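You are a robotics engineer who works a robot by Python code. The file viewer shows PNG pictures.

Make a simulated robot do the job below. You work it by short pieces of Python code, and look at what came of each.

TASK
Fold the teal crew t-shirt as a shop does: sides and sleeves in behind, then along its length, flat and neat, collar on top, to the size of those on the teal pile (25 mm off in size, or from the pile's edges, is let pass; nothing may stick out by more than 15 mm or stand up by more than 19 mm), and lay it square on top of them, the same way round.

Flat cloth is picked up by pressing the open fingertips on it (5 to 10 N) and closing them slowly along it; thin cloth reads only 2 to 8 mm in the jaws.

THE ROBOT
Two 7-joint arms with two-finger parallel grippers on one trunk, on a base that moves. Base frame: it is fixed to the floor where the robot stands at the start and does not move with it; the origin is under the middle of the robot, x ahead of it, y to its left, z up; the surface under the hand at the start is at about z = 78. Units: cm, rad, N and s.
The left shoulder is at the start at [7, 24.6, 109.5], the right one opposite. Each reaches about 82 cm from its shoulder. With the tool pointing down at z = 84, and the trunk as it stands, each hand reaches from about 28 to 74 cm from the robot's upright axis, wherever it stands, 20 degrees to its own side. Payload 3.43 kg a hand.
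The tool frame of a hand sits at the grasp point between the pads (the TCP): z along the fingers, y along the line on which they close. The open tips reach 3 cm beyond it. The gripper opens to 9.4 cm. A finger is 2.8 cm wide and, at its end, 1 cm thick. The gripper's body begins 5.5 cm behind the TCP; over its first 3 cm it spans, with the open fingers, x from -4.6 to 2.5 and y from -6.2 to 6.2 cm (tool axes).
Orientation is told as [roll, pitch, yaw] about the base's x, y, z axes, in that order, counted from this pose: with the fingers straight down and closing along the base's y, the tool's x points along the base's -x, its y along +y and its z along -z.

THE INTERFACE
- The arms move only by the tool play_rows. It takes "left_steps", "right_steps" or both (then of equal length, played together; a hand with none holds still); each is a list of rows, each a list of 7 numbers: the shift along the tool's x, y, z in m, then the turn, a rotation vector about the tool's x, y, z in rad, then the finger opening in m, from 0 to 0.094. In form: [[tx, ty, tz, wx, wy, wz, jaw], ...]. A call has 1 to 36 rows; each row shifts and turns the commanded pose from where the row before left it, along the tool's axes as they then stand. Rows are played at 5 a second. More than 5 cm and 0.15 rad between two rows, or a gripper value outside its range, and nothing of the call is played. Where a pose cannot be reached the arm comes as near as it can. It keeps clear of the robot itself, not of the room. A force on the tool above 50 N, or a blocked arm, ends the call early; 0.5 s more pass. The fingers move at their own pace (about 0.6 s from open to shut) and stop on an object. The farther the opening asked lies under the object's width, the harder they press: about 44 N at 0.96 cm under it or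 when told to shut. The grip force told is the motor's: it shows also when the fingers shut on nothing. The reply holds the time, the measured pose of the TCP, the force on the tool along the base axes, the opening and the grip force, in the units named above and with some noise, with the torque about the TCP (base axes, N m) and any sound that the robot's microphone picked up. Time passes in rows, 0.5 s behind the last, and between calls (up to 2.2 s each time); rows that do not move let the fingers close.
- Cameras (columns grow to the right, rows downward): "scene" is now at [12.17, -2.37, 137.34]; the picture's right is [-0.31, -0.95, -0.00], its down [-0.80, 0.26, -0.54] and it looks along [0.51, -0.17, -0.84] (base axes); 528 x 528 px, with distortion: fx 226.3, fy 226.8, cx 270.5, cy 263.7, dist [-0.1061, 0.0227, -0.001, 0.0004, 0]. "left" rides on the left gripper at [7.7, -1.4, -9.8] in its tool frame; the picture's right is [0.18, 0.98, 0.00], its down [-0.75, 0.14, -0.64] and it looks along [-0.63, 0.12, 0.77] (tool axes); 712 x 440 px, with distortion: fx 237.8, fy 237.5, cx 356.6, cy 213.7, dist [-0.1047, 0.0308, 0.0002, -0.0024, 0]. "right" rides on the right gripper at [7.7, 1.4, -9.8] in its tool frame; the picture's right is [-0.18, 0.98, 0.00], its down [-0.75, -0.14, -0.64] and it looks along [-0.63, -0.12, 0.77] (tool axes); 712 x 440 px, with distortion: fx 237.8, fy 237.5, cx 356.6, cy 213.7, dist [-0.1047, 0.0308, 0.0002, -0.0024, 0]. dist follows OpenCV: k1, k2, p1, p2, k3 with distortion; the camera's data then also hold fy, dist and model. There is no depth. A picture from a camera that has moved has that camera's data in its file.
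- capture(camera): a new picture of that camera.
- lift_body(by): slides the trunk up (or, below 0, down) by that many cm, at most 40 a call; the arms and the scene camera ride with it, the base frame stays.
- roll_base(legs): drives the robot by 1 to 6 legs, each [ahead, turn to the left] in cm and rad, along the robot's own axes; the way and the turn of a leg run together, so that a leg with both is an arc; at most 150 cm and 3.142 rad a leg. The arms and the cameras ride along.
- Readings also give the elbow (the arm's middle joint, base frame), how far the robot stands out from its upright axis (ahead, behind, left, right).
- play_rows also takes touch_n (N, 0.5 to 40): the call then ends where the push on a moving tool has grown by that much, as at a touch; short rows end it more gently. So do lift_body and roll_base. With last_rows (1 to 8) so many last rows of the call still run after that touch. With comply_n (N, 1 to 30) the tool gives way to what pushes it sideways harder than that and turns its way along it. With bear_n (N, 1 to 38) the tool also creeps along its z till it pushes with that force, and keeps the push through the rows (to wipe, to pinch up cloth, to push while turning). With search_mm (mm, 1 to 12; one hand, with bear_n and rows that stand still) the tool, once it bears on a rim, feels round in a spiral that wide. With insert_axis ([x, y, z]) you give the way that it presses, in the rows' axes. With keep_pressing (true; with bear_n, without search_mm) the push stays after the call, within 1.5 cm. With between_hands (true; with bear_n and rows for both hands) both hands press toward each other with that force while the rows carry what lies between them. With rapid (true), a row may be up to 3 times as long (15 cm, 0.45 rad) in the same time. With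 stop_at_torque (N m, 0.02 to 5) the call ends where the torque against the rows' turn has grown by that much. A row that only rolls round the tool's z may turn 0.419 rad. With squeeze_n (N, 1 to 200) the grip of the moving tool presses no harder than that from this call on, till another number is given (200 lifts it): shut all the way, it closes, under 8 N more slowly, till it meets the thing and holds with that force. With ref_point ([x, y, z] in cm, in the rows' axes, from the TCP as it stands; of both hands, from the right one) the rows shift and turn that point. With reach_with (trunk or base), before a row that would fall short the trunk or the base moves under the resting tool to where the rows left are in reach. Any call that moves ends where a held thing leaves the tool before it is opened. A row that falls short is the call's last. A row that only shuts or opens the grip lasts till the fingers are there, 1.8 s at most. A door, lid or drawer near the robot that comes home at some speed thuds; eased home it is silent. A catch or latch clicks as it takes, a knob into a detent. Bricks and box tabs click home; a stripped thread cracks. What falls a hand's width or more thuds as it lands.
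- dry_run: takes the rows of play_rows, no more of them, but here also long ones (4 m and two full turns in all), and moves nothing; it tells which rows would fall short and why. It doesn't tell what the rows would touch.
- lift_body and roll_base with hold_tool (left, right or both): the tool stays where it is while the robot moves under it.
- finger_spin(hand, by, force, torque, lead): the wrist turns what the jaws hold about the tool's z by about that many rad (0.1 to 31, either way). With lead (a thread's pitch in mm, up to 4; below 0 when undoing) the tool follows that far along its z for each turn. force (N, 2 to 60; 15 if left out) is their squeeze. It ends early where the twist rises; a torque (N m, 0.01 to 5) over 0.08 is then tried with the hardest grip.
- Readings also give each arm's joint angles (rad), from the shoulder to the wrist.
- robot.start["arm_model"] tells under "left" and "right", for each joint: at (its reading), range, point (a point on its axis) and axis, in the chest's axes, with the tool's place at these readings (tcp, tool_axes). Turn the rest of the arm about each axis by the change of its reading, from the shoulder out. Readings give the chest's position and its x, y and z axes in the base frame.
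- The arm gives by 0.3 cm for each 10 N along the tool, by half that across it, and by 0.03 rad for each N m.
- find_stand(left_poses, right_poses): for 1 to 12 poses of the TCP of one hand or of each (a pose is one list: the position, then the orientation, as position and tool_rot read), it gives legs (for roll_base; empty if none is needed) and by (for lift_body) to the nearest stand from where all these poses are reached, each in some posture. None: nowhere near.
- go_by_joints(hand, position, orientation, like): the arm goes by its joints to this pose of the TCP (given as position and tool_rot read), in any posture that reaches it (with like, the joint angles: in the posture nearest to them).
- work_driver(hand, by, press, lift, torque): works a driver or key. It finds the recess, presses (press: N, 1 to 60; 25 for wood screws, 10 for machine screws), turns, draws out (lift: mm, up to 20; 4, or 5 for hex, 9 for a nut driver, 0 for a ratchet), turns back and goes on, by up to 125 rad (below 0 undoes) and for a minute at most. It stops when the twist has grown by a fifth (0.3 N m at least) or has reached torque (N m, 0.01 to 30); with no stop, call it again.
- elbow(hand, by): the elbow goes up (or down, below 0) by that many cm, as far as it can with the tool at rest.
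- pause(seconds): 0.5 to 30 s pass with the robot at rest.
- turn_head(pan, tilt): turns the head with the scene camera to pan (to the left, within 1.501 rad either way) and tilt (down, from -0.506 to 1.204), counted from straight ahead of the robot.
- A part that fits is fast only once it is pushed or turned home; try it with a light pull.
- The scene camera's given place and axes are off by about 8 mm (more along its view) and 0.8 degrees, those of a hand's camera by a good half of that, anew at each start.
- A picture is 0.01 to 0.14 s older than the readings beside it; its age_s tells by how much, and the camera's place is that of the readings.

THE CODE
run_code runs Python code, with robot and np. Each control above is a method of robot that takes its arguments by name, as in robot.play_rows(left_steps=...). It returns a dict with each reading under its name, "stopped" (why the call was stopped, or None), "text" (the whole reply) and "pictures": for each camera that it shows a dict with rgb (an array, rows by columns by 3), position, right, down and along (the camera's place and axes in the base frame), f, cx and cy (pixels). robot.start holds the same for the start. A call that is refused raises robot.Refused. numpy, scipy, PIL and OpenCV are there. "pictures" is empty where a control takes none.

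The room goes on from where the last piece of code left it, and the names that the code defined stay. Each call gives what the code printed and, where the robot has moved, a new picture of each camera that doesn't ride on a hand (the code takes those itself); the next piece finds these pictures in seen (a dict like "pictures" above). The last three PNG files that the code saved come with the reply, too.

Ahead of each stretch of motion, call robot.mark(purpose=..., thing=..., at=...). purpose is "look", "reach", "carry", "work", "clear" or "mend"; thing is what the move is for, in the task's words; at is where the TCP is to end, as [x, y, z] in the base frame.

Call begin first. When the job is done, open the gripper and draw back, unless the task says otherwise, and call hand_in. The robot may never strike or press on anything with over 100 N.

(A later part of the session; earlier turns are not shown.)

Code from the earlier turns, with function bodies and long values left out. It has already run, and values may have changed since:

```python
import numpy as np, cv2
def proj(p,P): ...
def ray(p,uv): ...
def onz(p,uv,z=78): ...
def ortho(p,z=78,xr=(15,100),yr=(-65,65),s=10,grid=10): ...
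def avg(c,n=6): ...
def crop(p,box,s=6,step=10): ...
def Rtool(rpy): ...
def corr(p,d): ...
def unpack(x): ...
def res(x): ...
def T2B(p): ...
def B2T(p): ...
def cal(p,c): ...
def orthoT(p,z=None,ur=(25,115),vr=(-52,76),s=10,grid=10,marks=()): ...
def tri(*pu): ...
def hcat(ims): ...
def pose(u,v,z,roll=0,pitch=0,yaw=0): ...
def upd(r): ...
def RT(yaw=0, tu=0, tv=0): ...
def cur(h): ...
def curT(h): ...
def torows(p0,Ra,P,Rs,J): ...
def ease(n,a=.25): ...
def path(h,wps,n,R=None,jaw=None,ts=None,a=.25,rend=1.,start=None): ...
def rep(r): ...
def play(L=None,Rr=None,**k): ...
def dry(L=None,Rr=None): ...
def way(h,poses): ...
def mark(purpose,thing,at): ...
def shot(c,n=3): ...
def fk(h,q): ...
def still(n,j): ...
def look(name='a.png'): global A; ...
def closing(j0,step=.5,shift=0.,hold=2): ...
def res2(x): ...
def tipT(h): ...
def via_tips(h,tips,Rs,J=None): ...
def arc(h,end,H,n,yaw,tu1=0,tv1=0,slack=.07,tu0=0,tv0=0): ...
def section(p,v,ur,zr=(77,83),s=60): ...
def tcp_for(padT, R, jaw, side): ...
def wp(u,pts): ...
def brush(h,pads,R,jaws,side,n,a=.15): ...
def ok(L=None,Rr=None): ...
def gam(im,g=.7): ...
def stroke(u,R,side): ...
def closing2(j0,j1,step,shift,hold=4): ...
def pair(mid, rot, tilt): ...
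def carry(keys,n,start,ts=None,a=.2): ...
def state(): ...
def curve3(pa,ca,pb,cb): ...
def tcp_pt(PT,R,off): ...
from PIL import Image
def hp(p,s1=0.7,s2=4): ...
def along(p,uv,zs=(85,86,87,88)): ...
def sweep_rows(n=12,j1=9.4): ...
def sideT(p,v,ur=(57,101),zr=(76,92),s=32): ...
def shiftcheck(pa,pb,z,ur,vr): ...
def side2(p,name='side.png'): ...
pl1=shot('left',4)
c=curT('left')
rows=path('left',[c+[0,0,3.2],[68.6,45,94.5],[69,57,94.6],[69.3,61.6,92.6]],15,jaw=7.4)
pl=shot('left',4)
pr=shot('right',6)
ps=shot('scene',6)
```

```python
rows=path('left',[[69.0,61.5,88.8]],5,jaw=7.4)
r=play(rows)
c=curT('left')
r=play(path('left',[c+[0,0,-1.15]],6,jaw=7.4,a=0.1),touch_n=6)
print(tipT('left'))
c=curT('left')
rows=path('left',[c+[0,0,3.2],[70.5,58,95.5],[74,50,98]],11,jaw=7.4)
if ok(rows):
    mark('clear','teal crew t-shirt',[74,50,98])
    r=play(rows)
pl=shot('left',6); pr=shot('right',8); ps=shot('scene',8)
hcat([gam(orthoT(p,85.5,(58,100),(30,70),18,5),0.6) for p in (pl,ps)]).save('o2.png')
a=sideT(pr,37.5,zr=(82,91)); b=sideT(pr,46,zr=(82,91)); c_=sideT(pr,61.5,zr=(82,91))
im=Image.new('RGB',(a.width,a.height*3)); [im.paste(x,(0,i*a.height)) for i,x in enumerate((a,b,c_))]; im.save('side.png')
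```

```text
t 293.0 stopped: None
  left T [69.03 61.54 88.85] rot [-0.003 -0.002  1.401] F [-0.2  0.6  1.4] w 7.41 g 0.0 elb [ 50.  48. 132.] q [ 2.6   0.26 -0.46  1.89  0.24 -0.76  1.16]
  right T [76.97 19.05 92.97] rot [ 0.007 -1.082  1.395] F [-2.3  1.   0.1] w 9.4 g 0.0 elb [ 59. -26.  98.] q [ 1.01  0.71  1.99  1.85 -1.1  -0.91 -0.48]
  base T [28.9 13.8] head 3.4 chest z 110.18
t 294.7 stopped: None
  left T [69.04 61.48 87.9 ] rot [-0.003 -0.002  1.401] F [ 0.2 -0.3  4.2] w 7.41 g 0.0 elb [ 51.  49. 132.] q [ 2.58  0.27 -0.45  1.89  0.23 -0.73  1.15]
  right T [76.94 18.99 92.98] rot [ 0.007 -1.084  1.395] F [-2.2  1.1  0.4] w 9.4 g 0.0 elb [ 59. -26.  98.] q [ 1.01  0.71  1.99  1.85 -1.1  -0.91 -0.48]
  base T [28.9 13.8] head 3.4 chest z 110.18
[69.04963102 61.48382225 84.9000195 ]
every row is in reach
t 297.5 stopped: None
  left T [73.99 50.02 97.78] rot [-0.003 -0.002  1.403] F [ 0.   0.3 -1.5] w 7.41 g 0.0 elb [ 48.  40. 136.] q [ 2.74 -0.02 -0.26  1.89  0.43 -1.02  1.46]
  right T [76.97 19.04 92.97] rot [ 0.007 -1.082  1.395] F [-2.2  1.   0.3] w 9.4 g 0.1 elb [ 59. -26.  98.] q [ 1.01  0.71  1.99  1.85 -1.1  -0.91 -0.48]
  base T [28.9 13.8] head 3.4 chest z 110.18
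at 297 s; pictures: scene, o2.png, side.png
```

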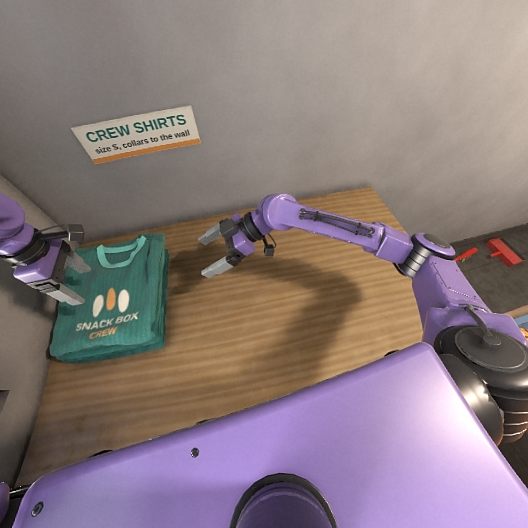

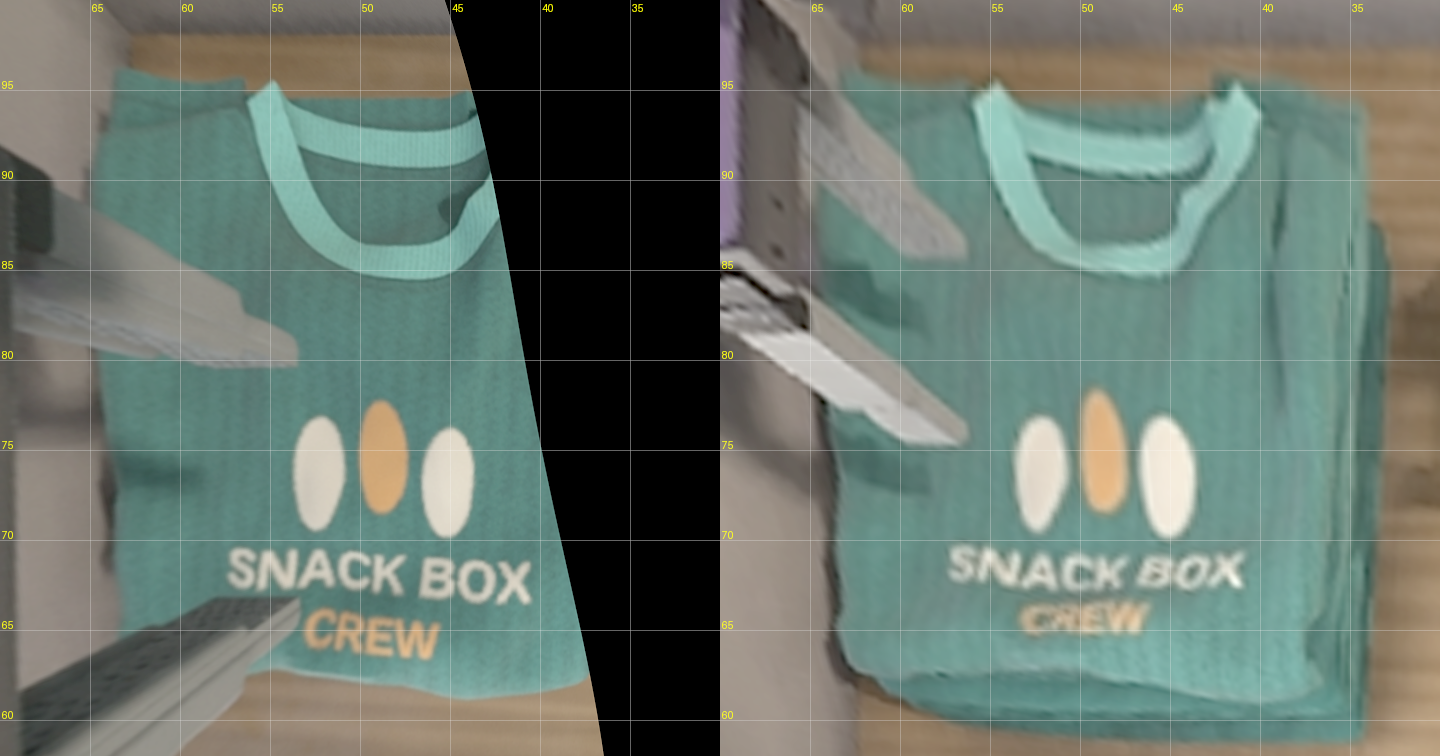

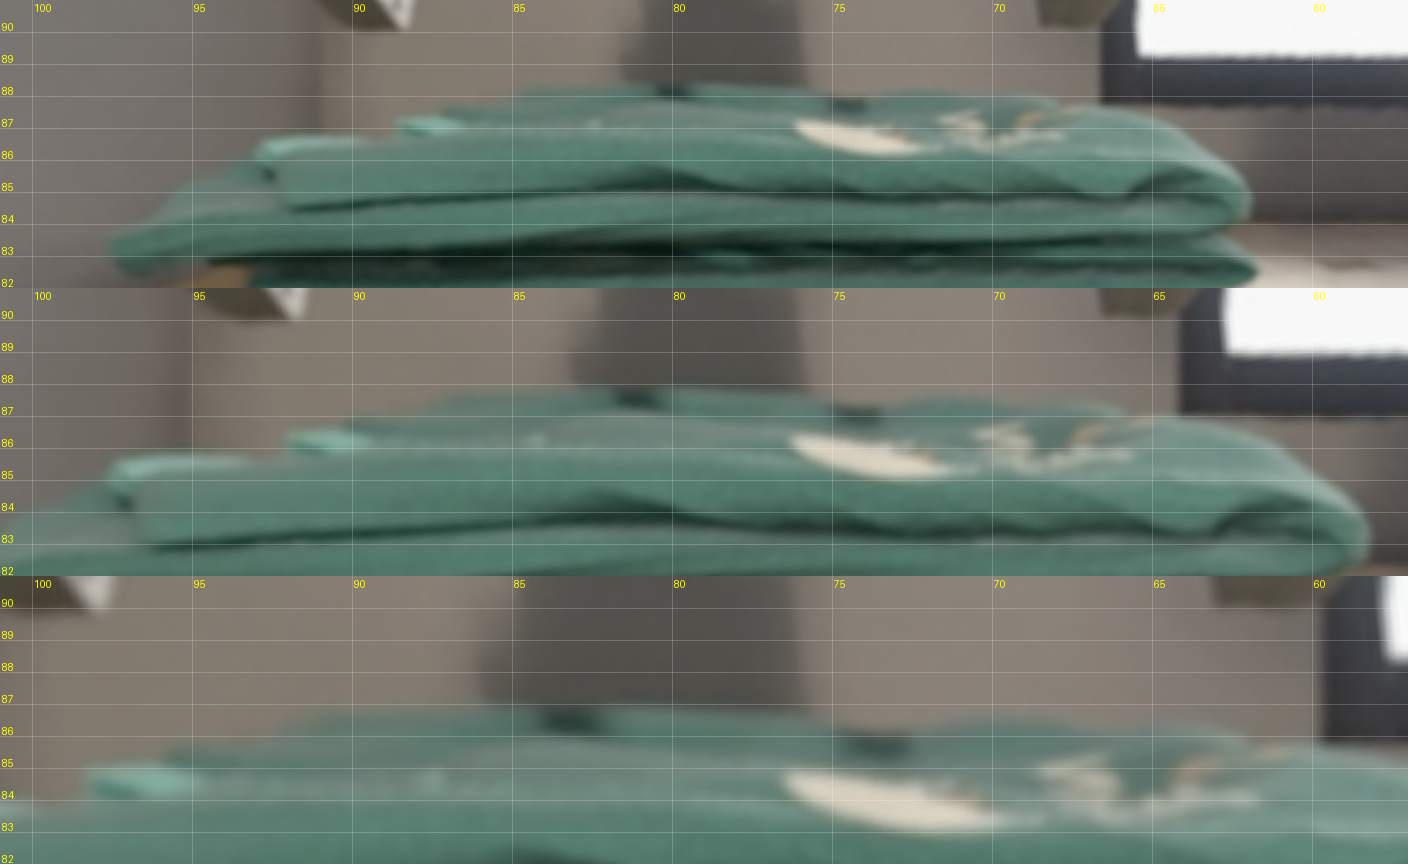

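```python
n=10
rows=path('left',[[79.5,44.6,94],[81.2,43.3,91],[81.2,43.3,88.7]],n,jaw=list(np.clip(np.linspace(7,3,n),4.6,9.4)))
if ok(rows):
    mark('mend','teal crew t-shirt',[81.2,43.3,88])
    r=play(rows)
    c=curT('left')
    r=play(path('left',[c+[0,0,-1.05]],6,jaw=4.6,a=0.1),touch_n=6)
    print(tipT('left'))
    c=curT('left')
    n=14
    rows=path('left',[c+[0,0,3.5],[78,45,97],[72,49,103]],n,R=[RT(90,0,0),RT(75,0,0),RT(30,5,0)],jaw=[4.6]*4+list(np.linspace(5.2,9.4,n-4)),ts=[0,.2,.5,1])
    if ok(rows):
        mark('clear','teal crew t-shirt',[72,49,103])
        r=play(rows)
pl=shot('left',6); pr=shot('right',8); ps=shot('scene',8)
hcat([gam(orthoT(p,85.5,(58,100),(30,70),18,5),0.6) for p in (pl,ps)]).save('o2.png')
def side3(pr):
    a=sideT(pr,37.5,zr=(82,91)); b=sideT(pr,46,zr=(82,91)); c_=sideT(pr,61.5,zr=(82,91))
    im=Image.new('RGB',(a.width,a.height*3)); [im.paste(x,(0,i*a.height)) for i,x in enumerate((a,b,c_))]; im.save('side.png')
side3(pr)
```

```text
every row is in reach
t 300.1 stopped: None
  left T [81.16 43.24 88.69] rot [-0.003  0.     1.403] F [ 0.7 -0.3  0. ] w 4.6 g 0.0 elb [ 56.  37. 129.] q [ 2.4  -0.1  -0.13  1.64  0.48 -0.9   1.56]
  right T [76.97 19.03 92.97] rot [ 0.007 -1.082  1.395] F [-2.7  0.8 -0.4] w 9.4 g 0.0 elb [ 59. -26.  98.] q [ 1.01  0.71  1.99  1.85 -1.1  -0.91 -0.48]
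  base T [28.9 13.8] head 3.4 chest z 110.18
t 301.7 stopped: None
  left T [81.13 43.19 87.84] rot [-0.005 -0.002  1.402] F [-0.7  0.3  5.3] w 4.6 g 0.1 elb [ 57.  37. 129.] q [ 2.38 -0.1  -0.13  1.64  0.48 -0.88  1.55]
  right T [76.94 19.   92.99] rot [ 0.007 -1.084  1.395] F [-2.2  1.1 -0.5] w 9.4 g 0.1 elb [ 59. -26.  98.] q [ 1.01  0.71  1.99  1.85 -1.1  -0.91 -0.48]
  base T [28.9 13.8] head 3.4 chest z 110.18
[81.1420886  43.20099264 84.8400435 ]
every row is in reach
t 305.3 stopped: None
  left T [ 72.1   49.12 102.89] rot [-0.044 -0.07   0.347] F [ 0.7  1.6 -0.9] w 9.4 g 0.0 elb [ 42.  41. 138.] q [ 2.96  0.04 -0.22  1.98  0.32 -1.05  0.49]
  right T [76.97 19.04 92.97] rot [ 0.007 -1.082  1.395] F [-1.7  0.6 -0.2] w 9.4 g 0.1 elb [ 59. -26.  98.] q [ 1.01  0.71  1.99  1.85 -1.1  -0.91 -0.48]
  base T [28.9 13.8] head 3.4 chest z 110.15
at 305 s; pictures: scene, o2.png, side.png
```

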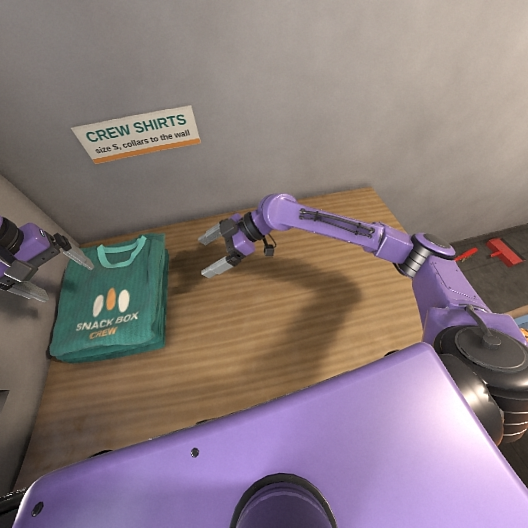

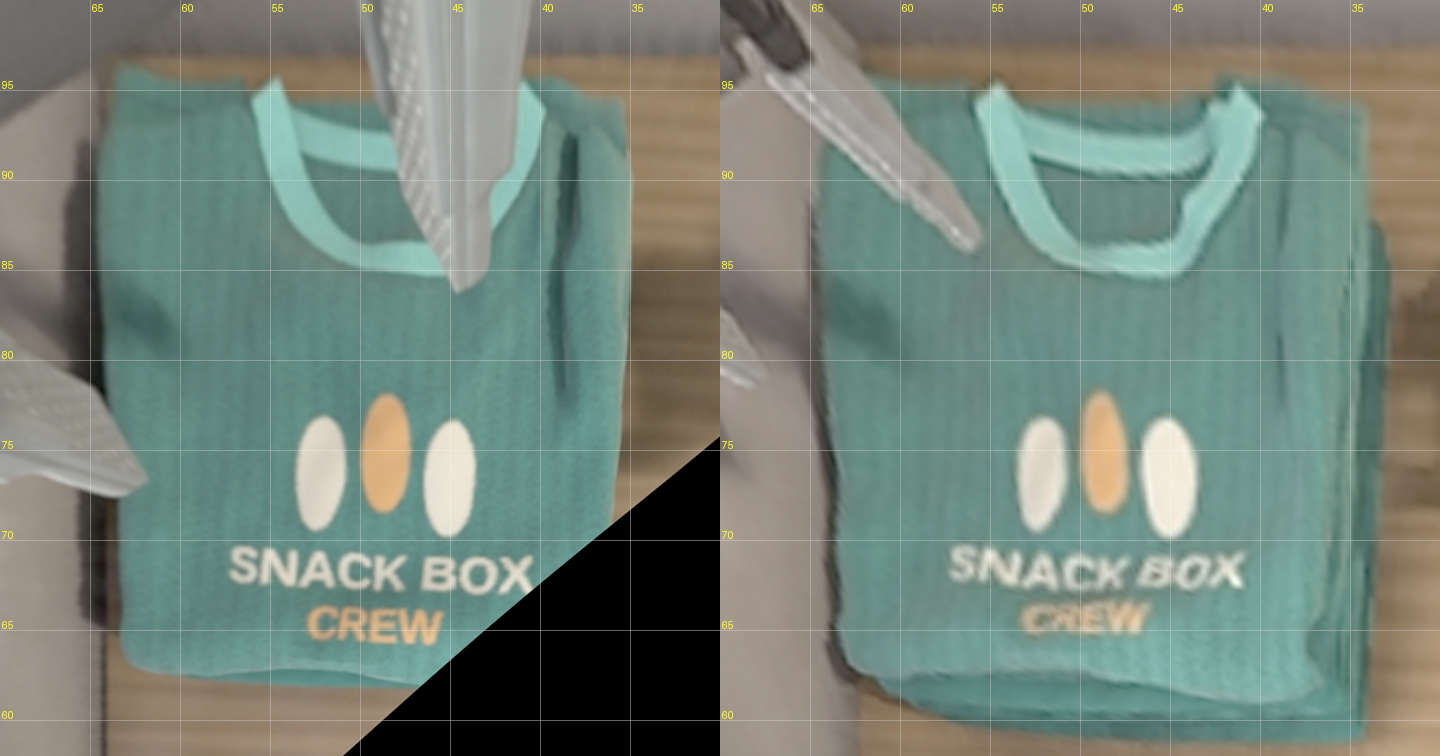

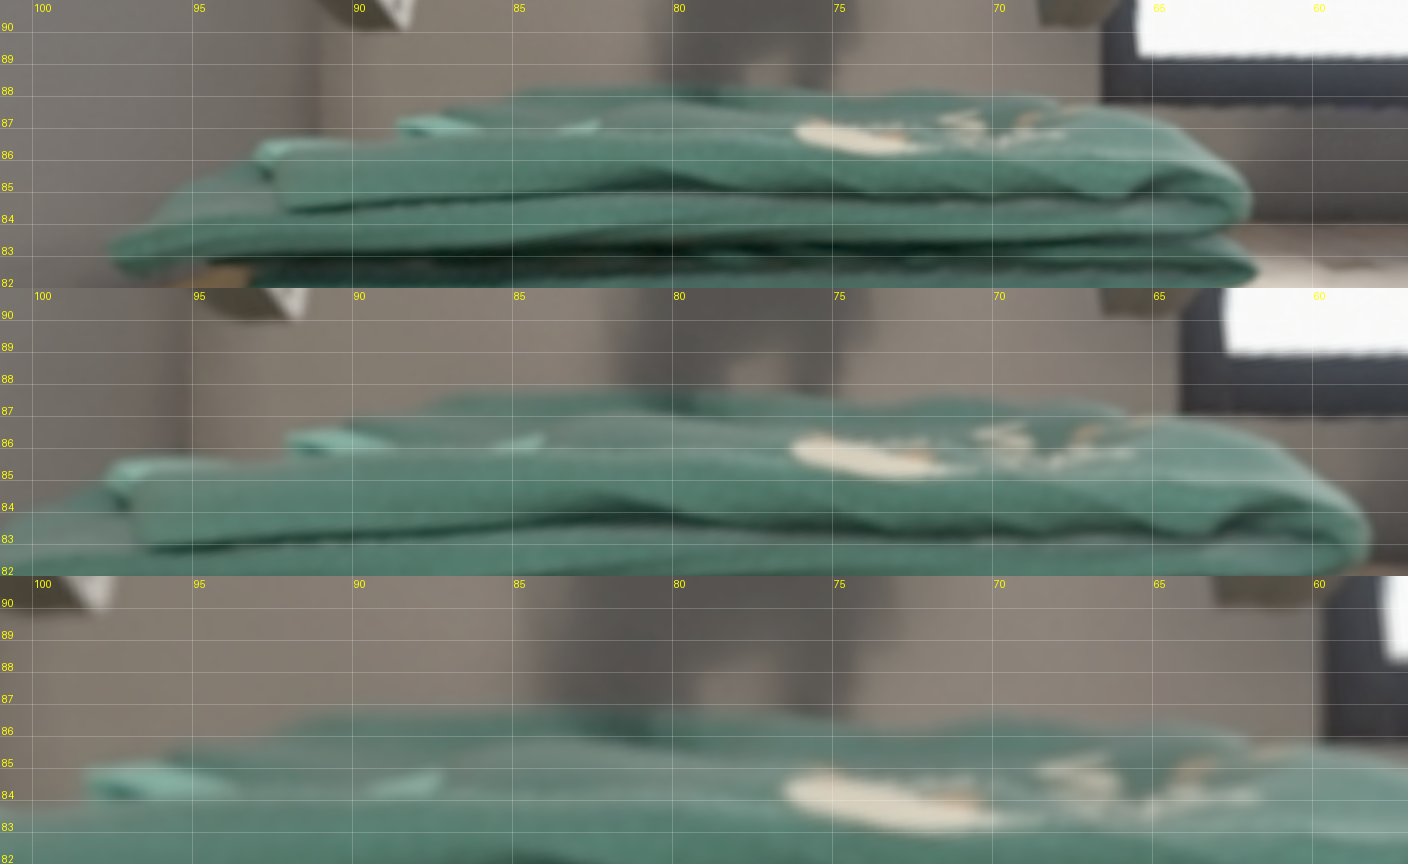

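```python
print(B2T(pl['position']),B2T(ps['position']),B2T(pr['position']))
pile=[[(61.5,36.0),(61.5,63.6),(97.3,63.6),(97.3,36.0),(61.5,36.0)]]
gam(orthoT(pl,85.5,(58,100),(31,68),26,2,marks=pile),0.6).save('o1.png')
gam(crop(ps,(40,222,180,372),7,10),0.7).save('s.png')
gam(crop(pr,(205,35,495,180),5,10).rotate(180),0.7).save('r.png')
```

```text
[ 64.77747826  44.01863881 112.67506961] [ 41.68290743  12.54969913 137.43436339] [75.73329443  5.7585562  90.3462605 ]
at 305 s; pictures: o1.png, s.png, r.png
```

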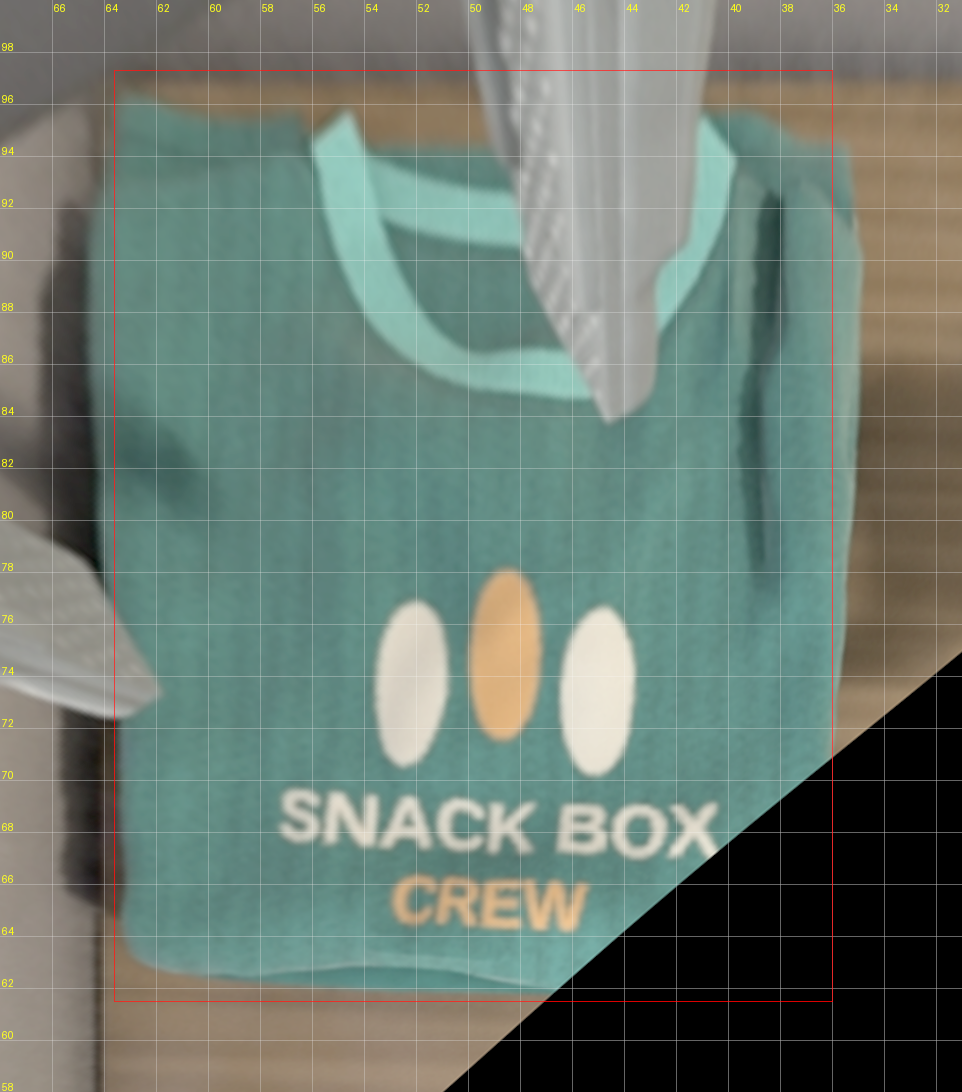

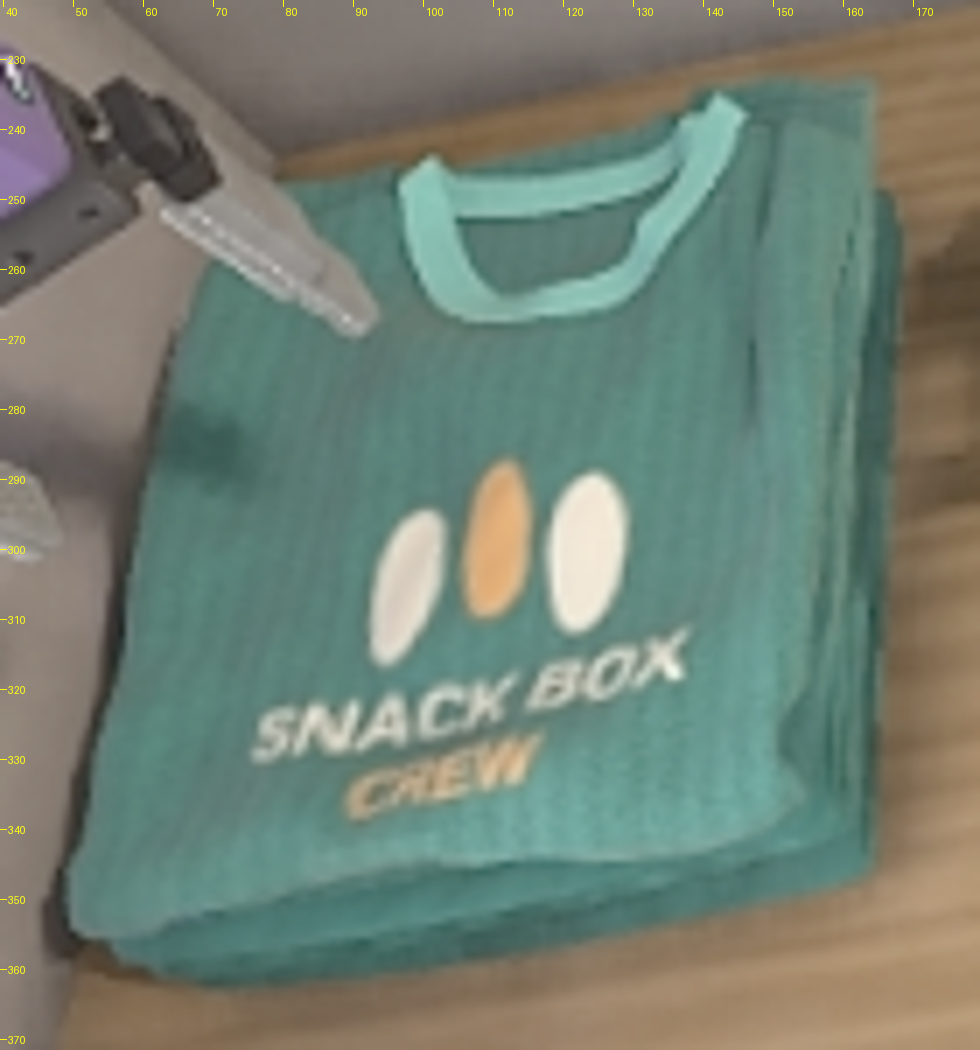

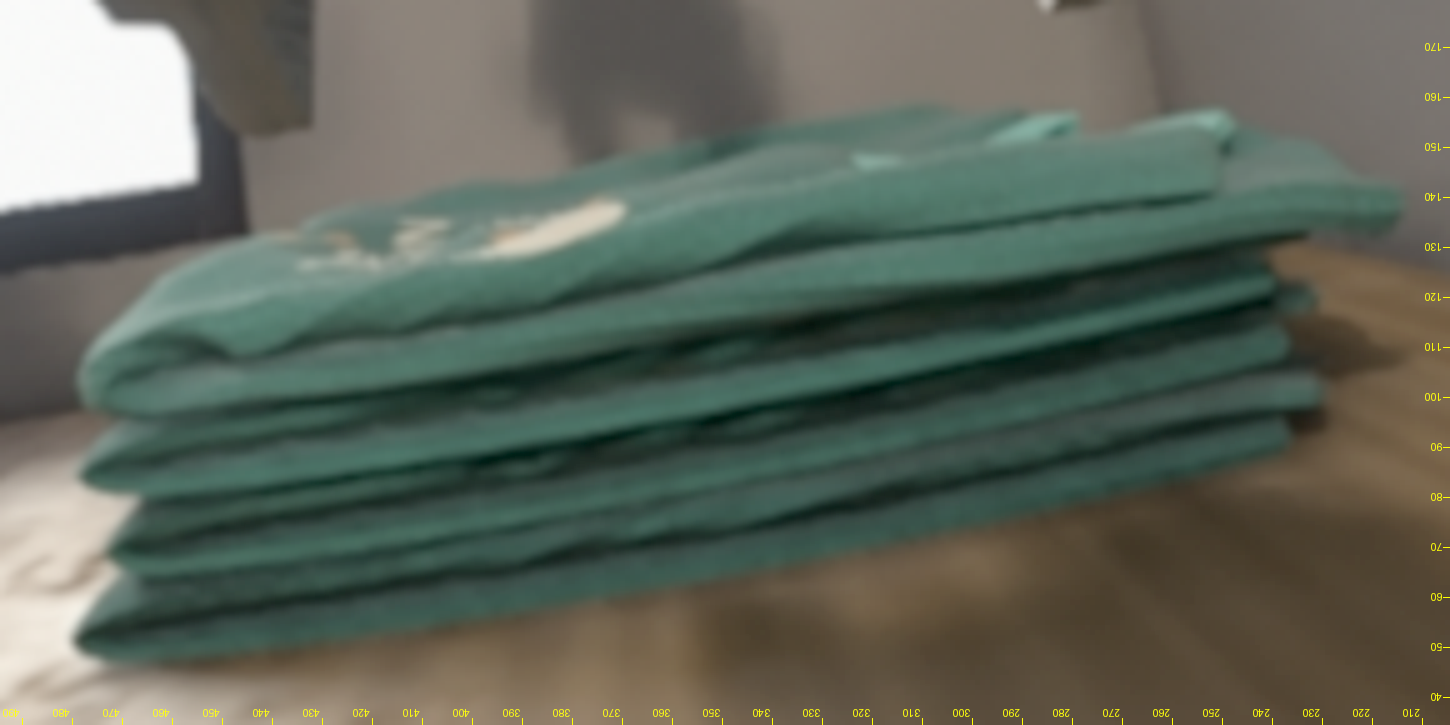

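```python
n=12
L=path('left',[[56,40,106]],n,R=RT(0,0,0),jaw=9.4)
Rr=path('right',[[66,4,100]],n,R=RT(70,0,35),jaw=9.4)
if ok(L,Rr):
    mark('clear','teal crew t-shirt',[56,40,106])
    r=play(L,Rr)
ps=shot('scene',8); pl=shot('left',6)
gam(crop(ps,(40,222,180,372),7,10),0.75).save('s.png')
gam(orthoT(ps,85.5,(56,101),(29,70),22,5,marks=pile),0.7).save('o1.png')
```

```text
left hand would fall short: row 4, 5, 6, 7, 8, 9, 10, 11, 12 (row 4: the arm would meet the robot's body; short by 1.9 cm and 0.052 rad; another posture of the arm reaches the last pose; with reach_with the robot looks for a place from which the rows are in reach)
at 305 s; pictures: scene, s.png, o1.png
```

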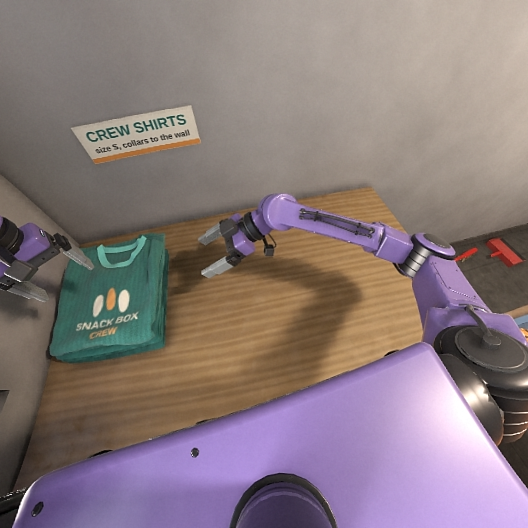

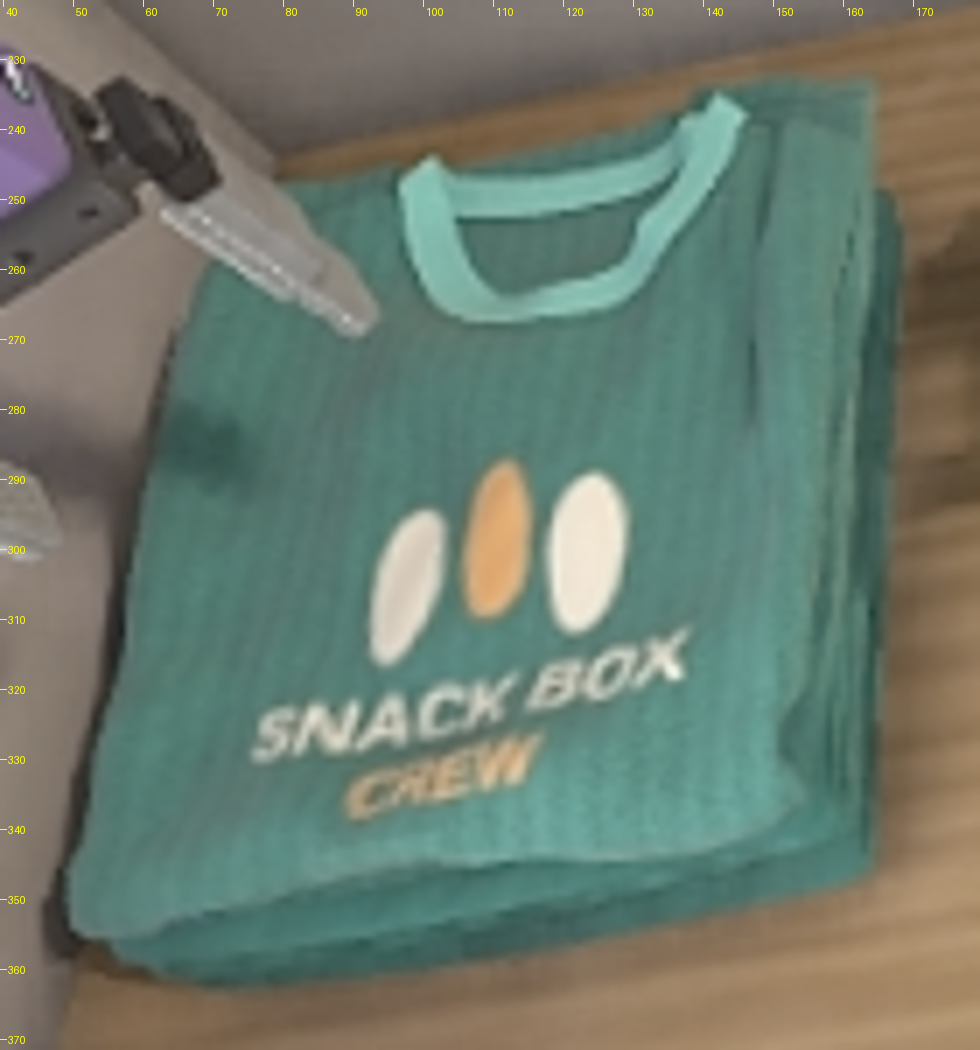

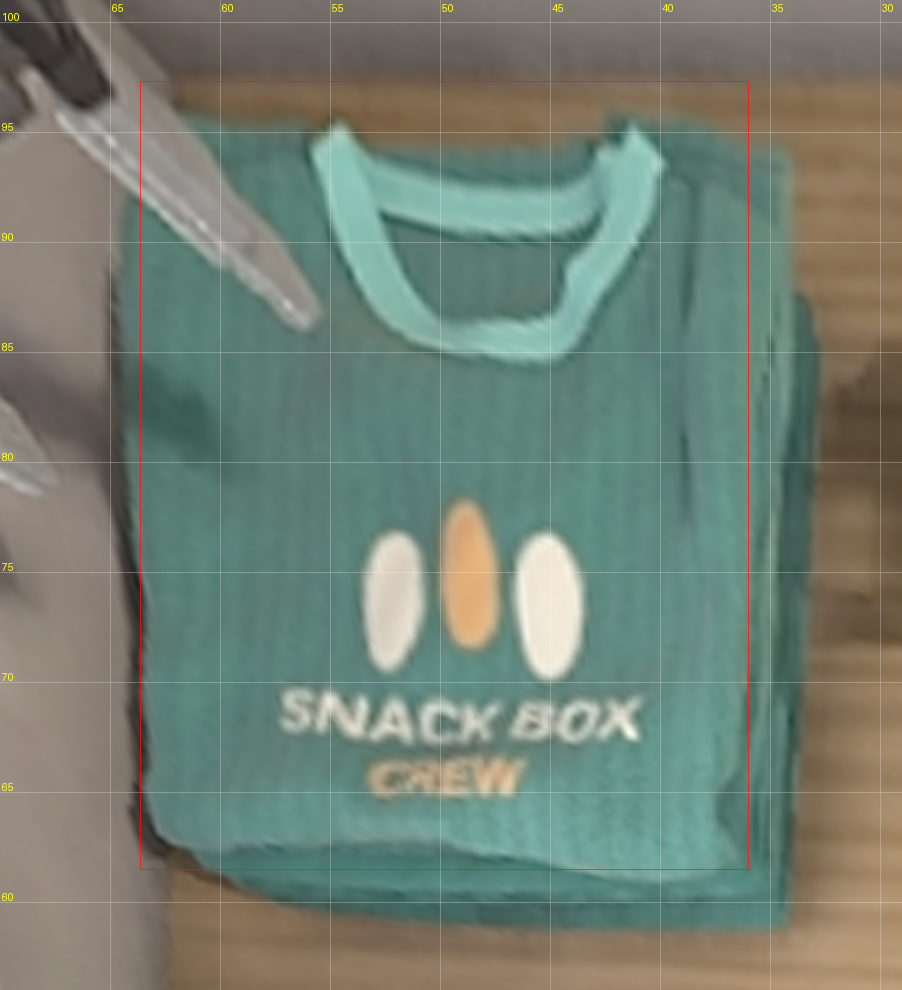

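Request:
hand_in()

```text
Handed in.
```

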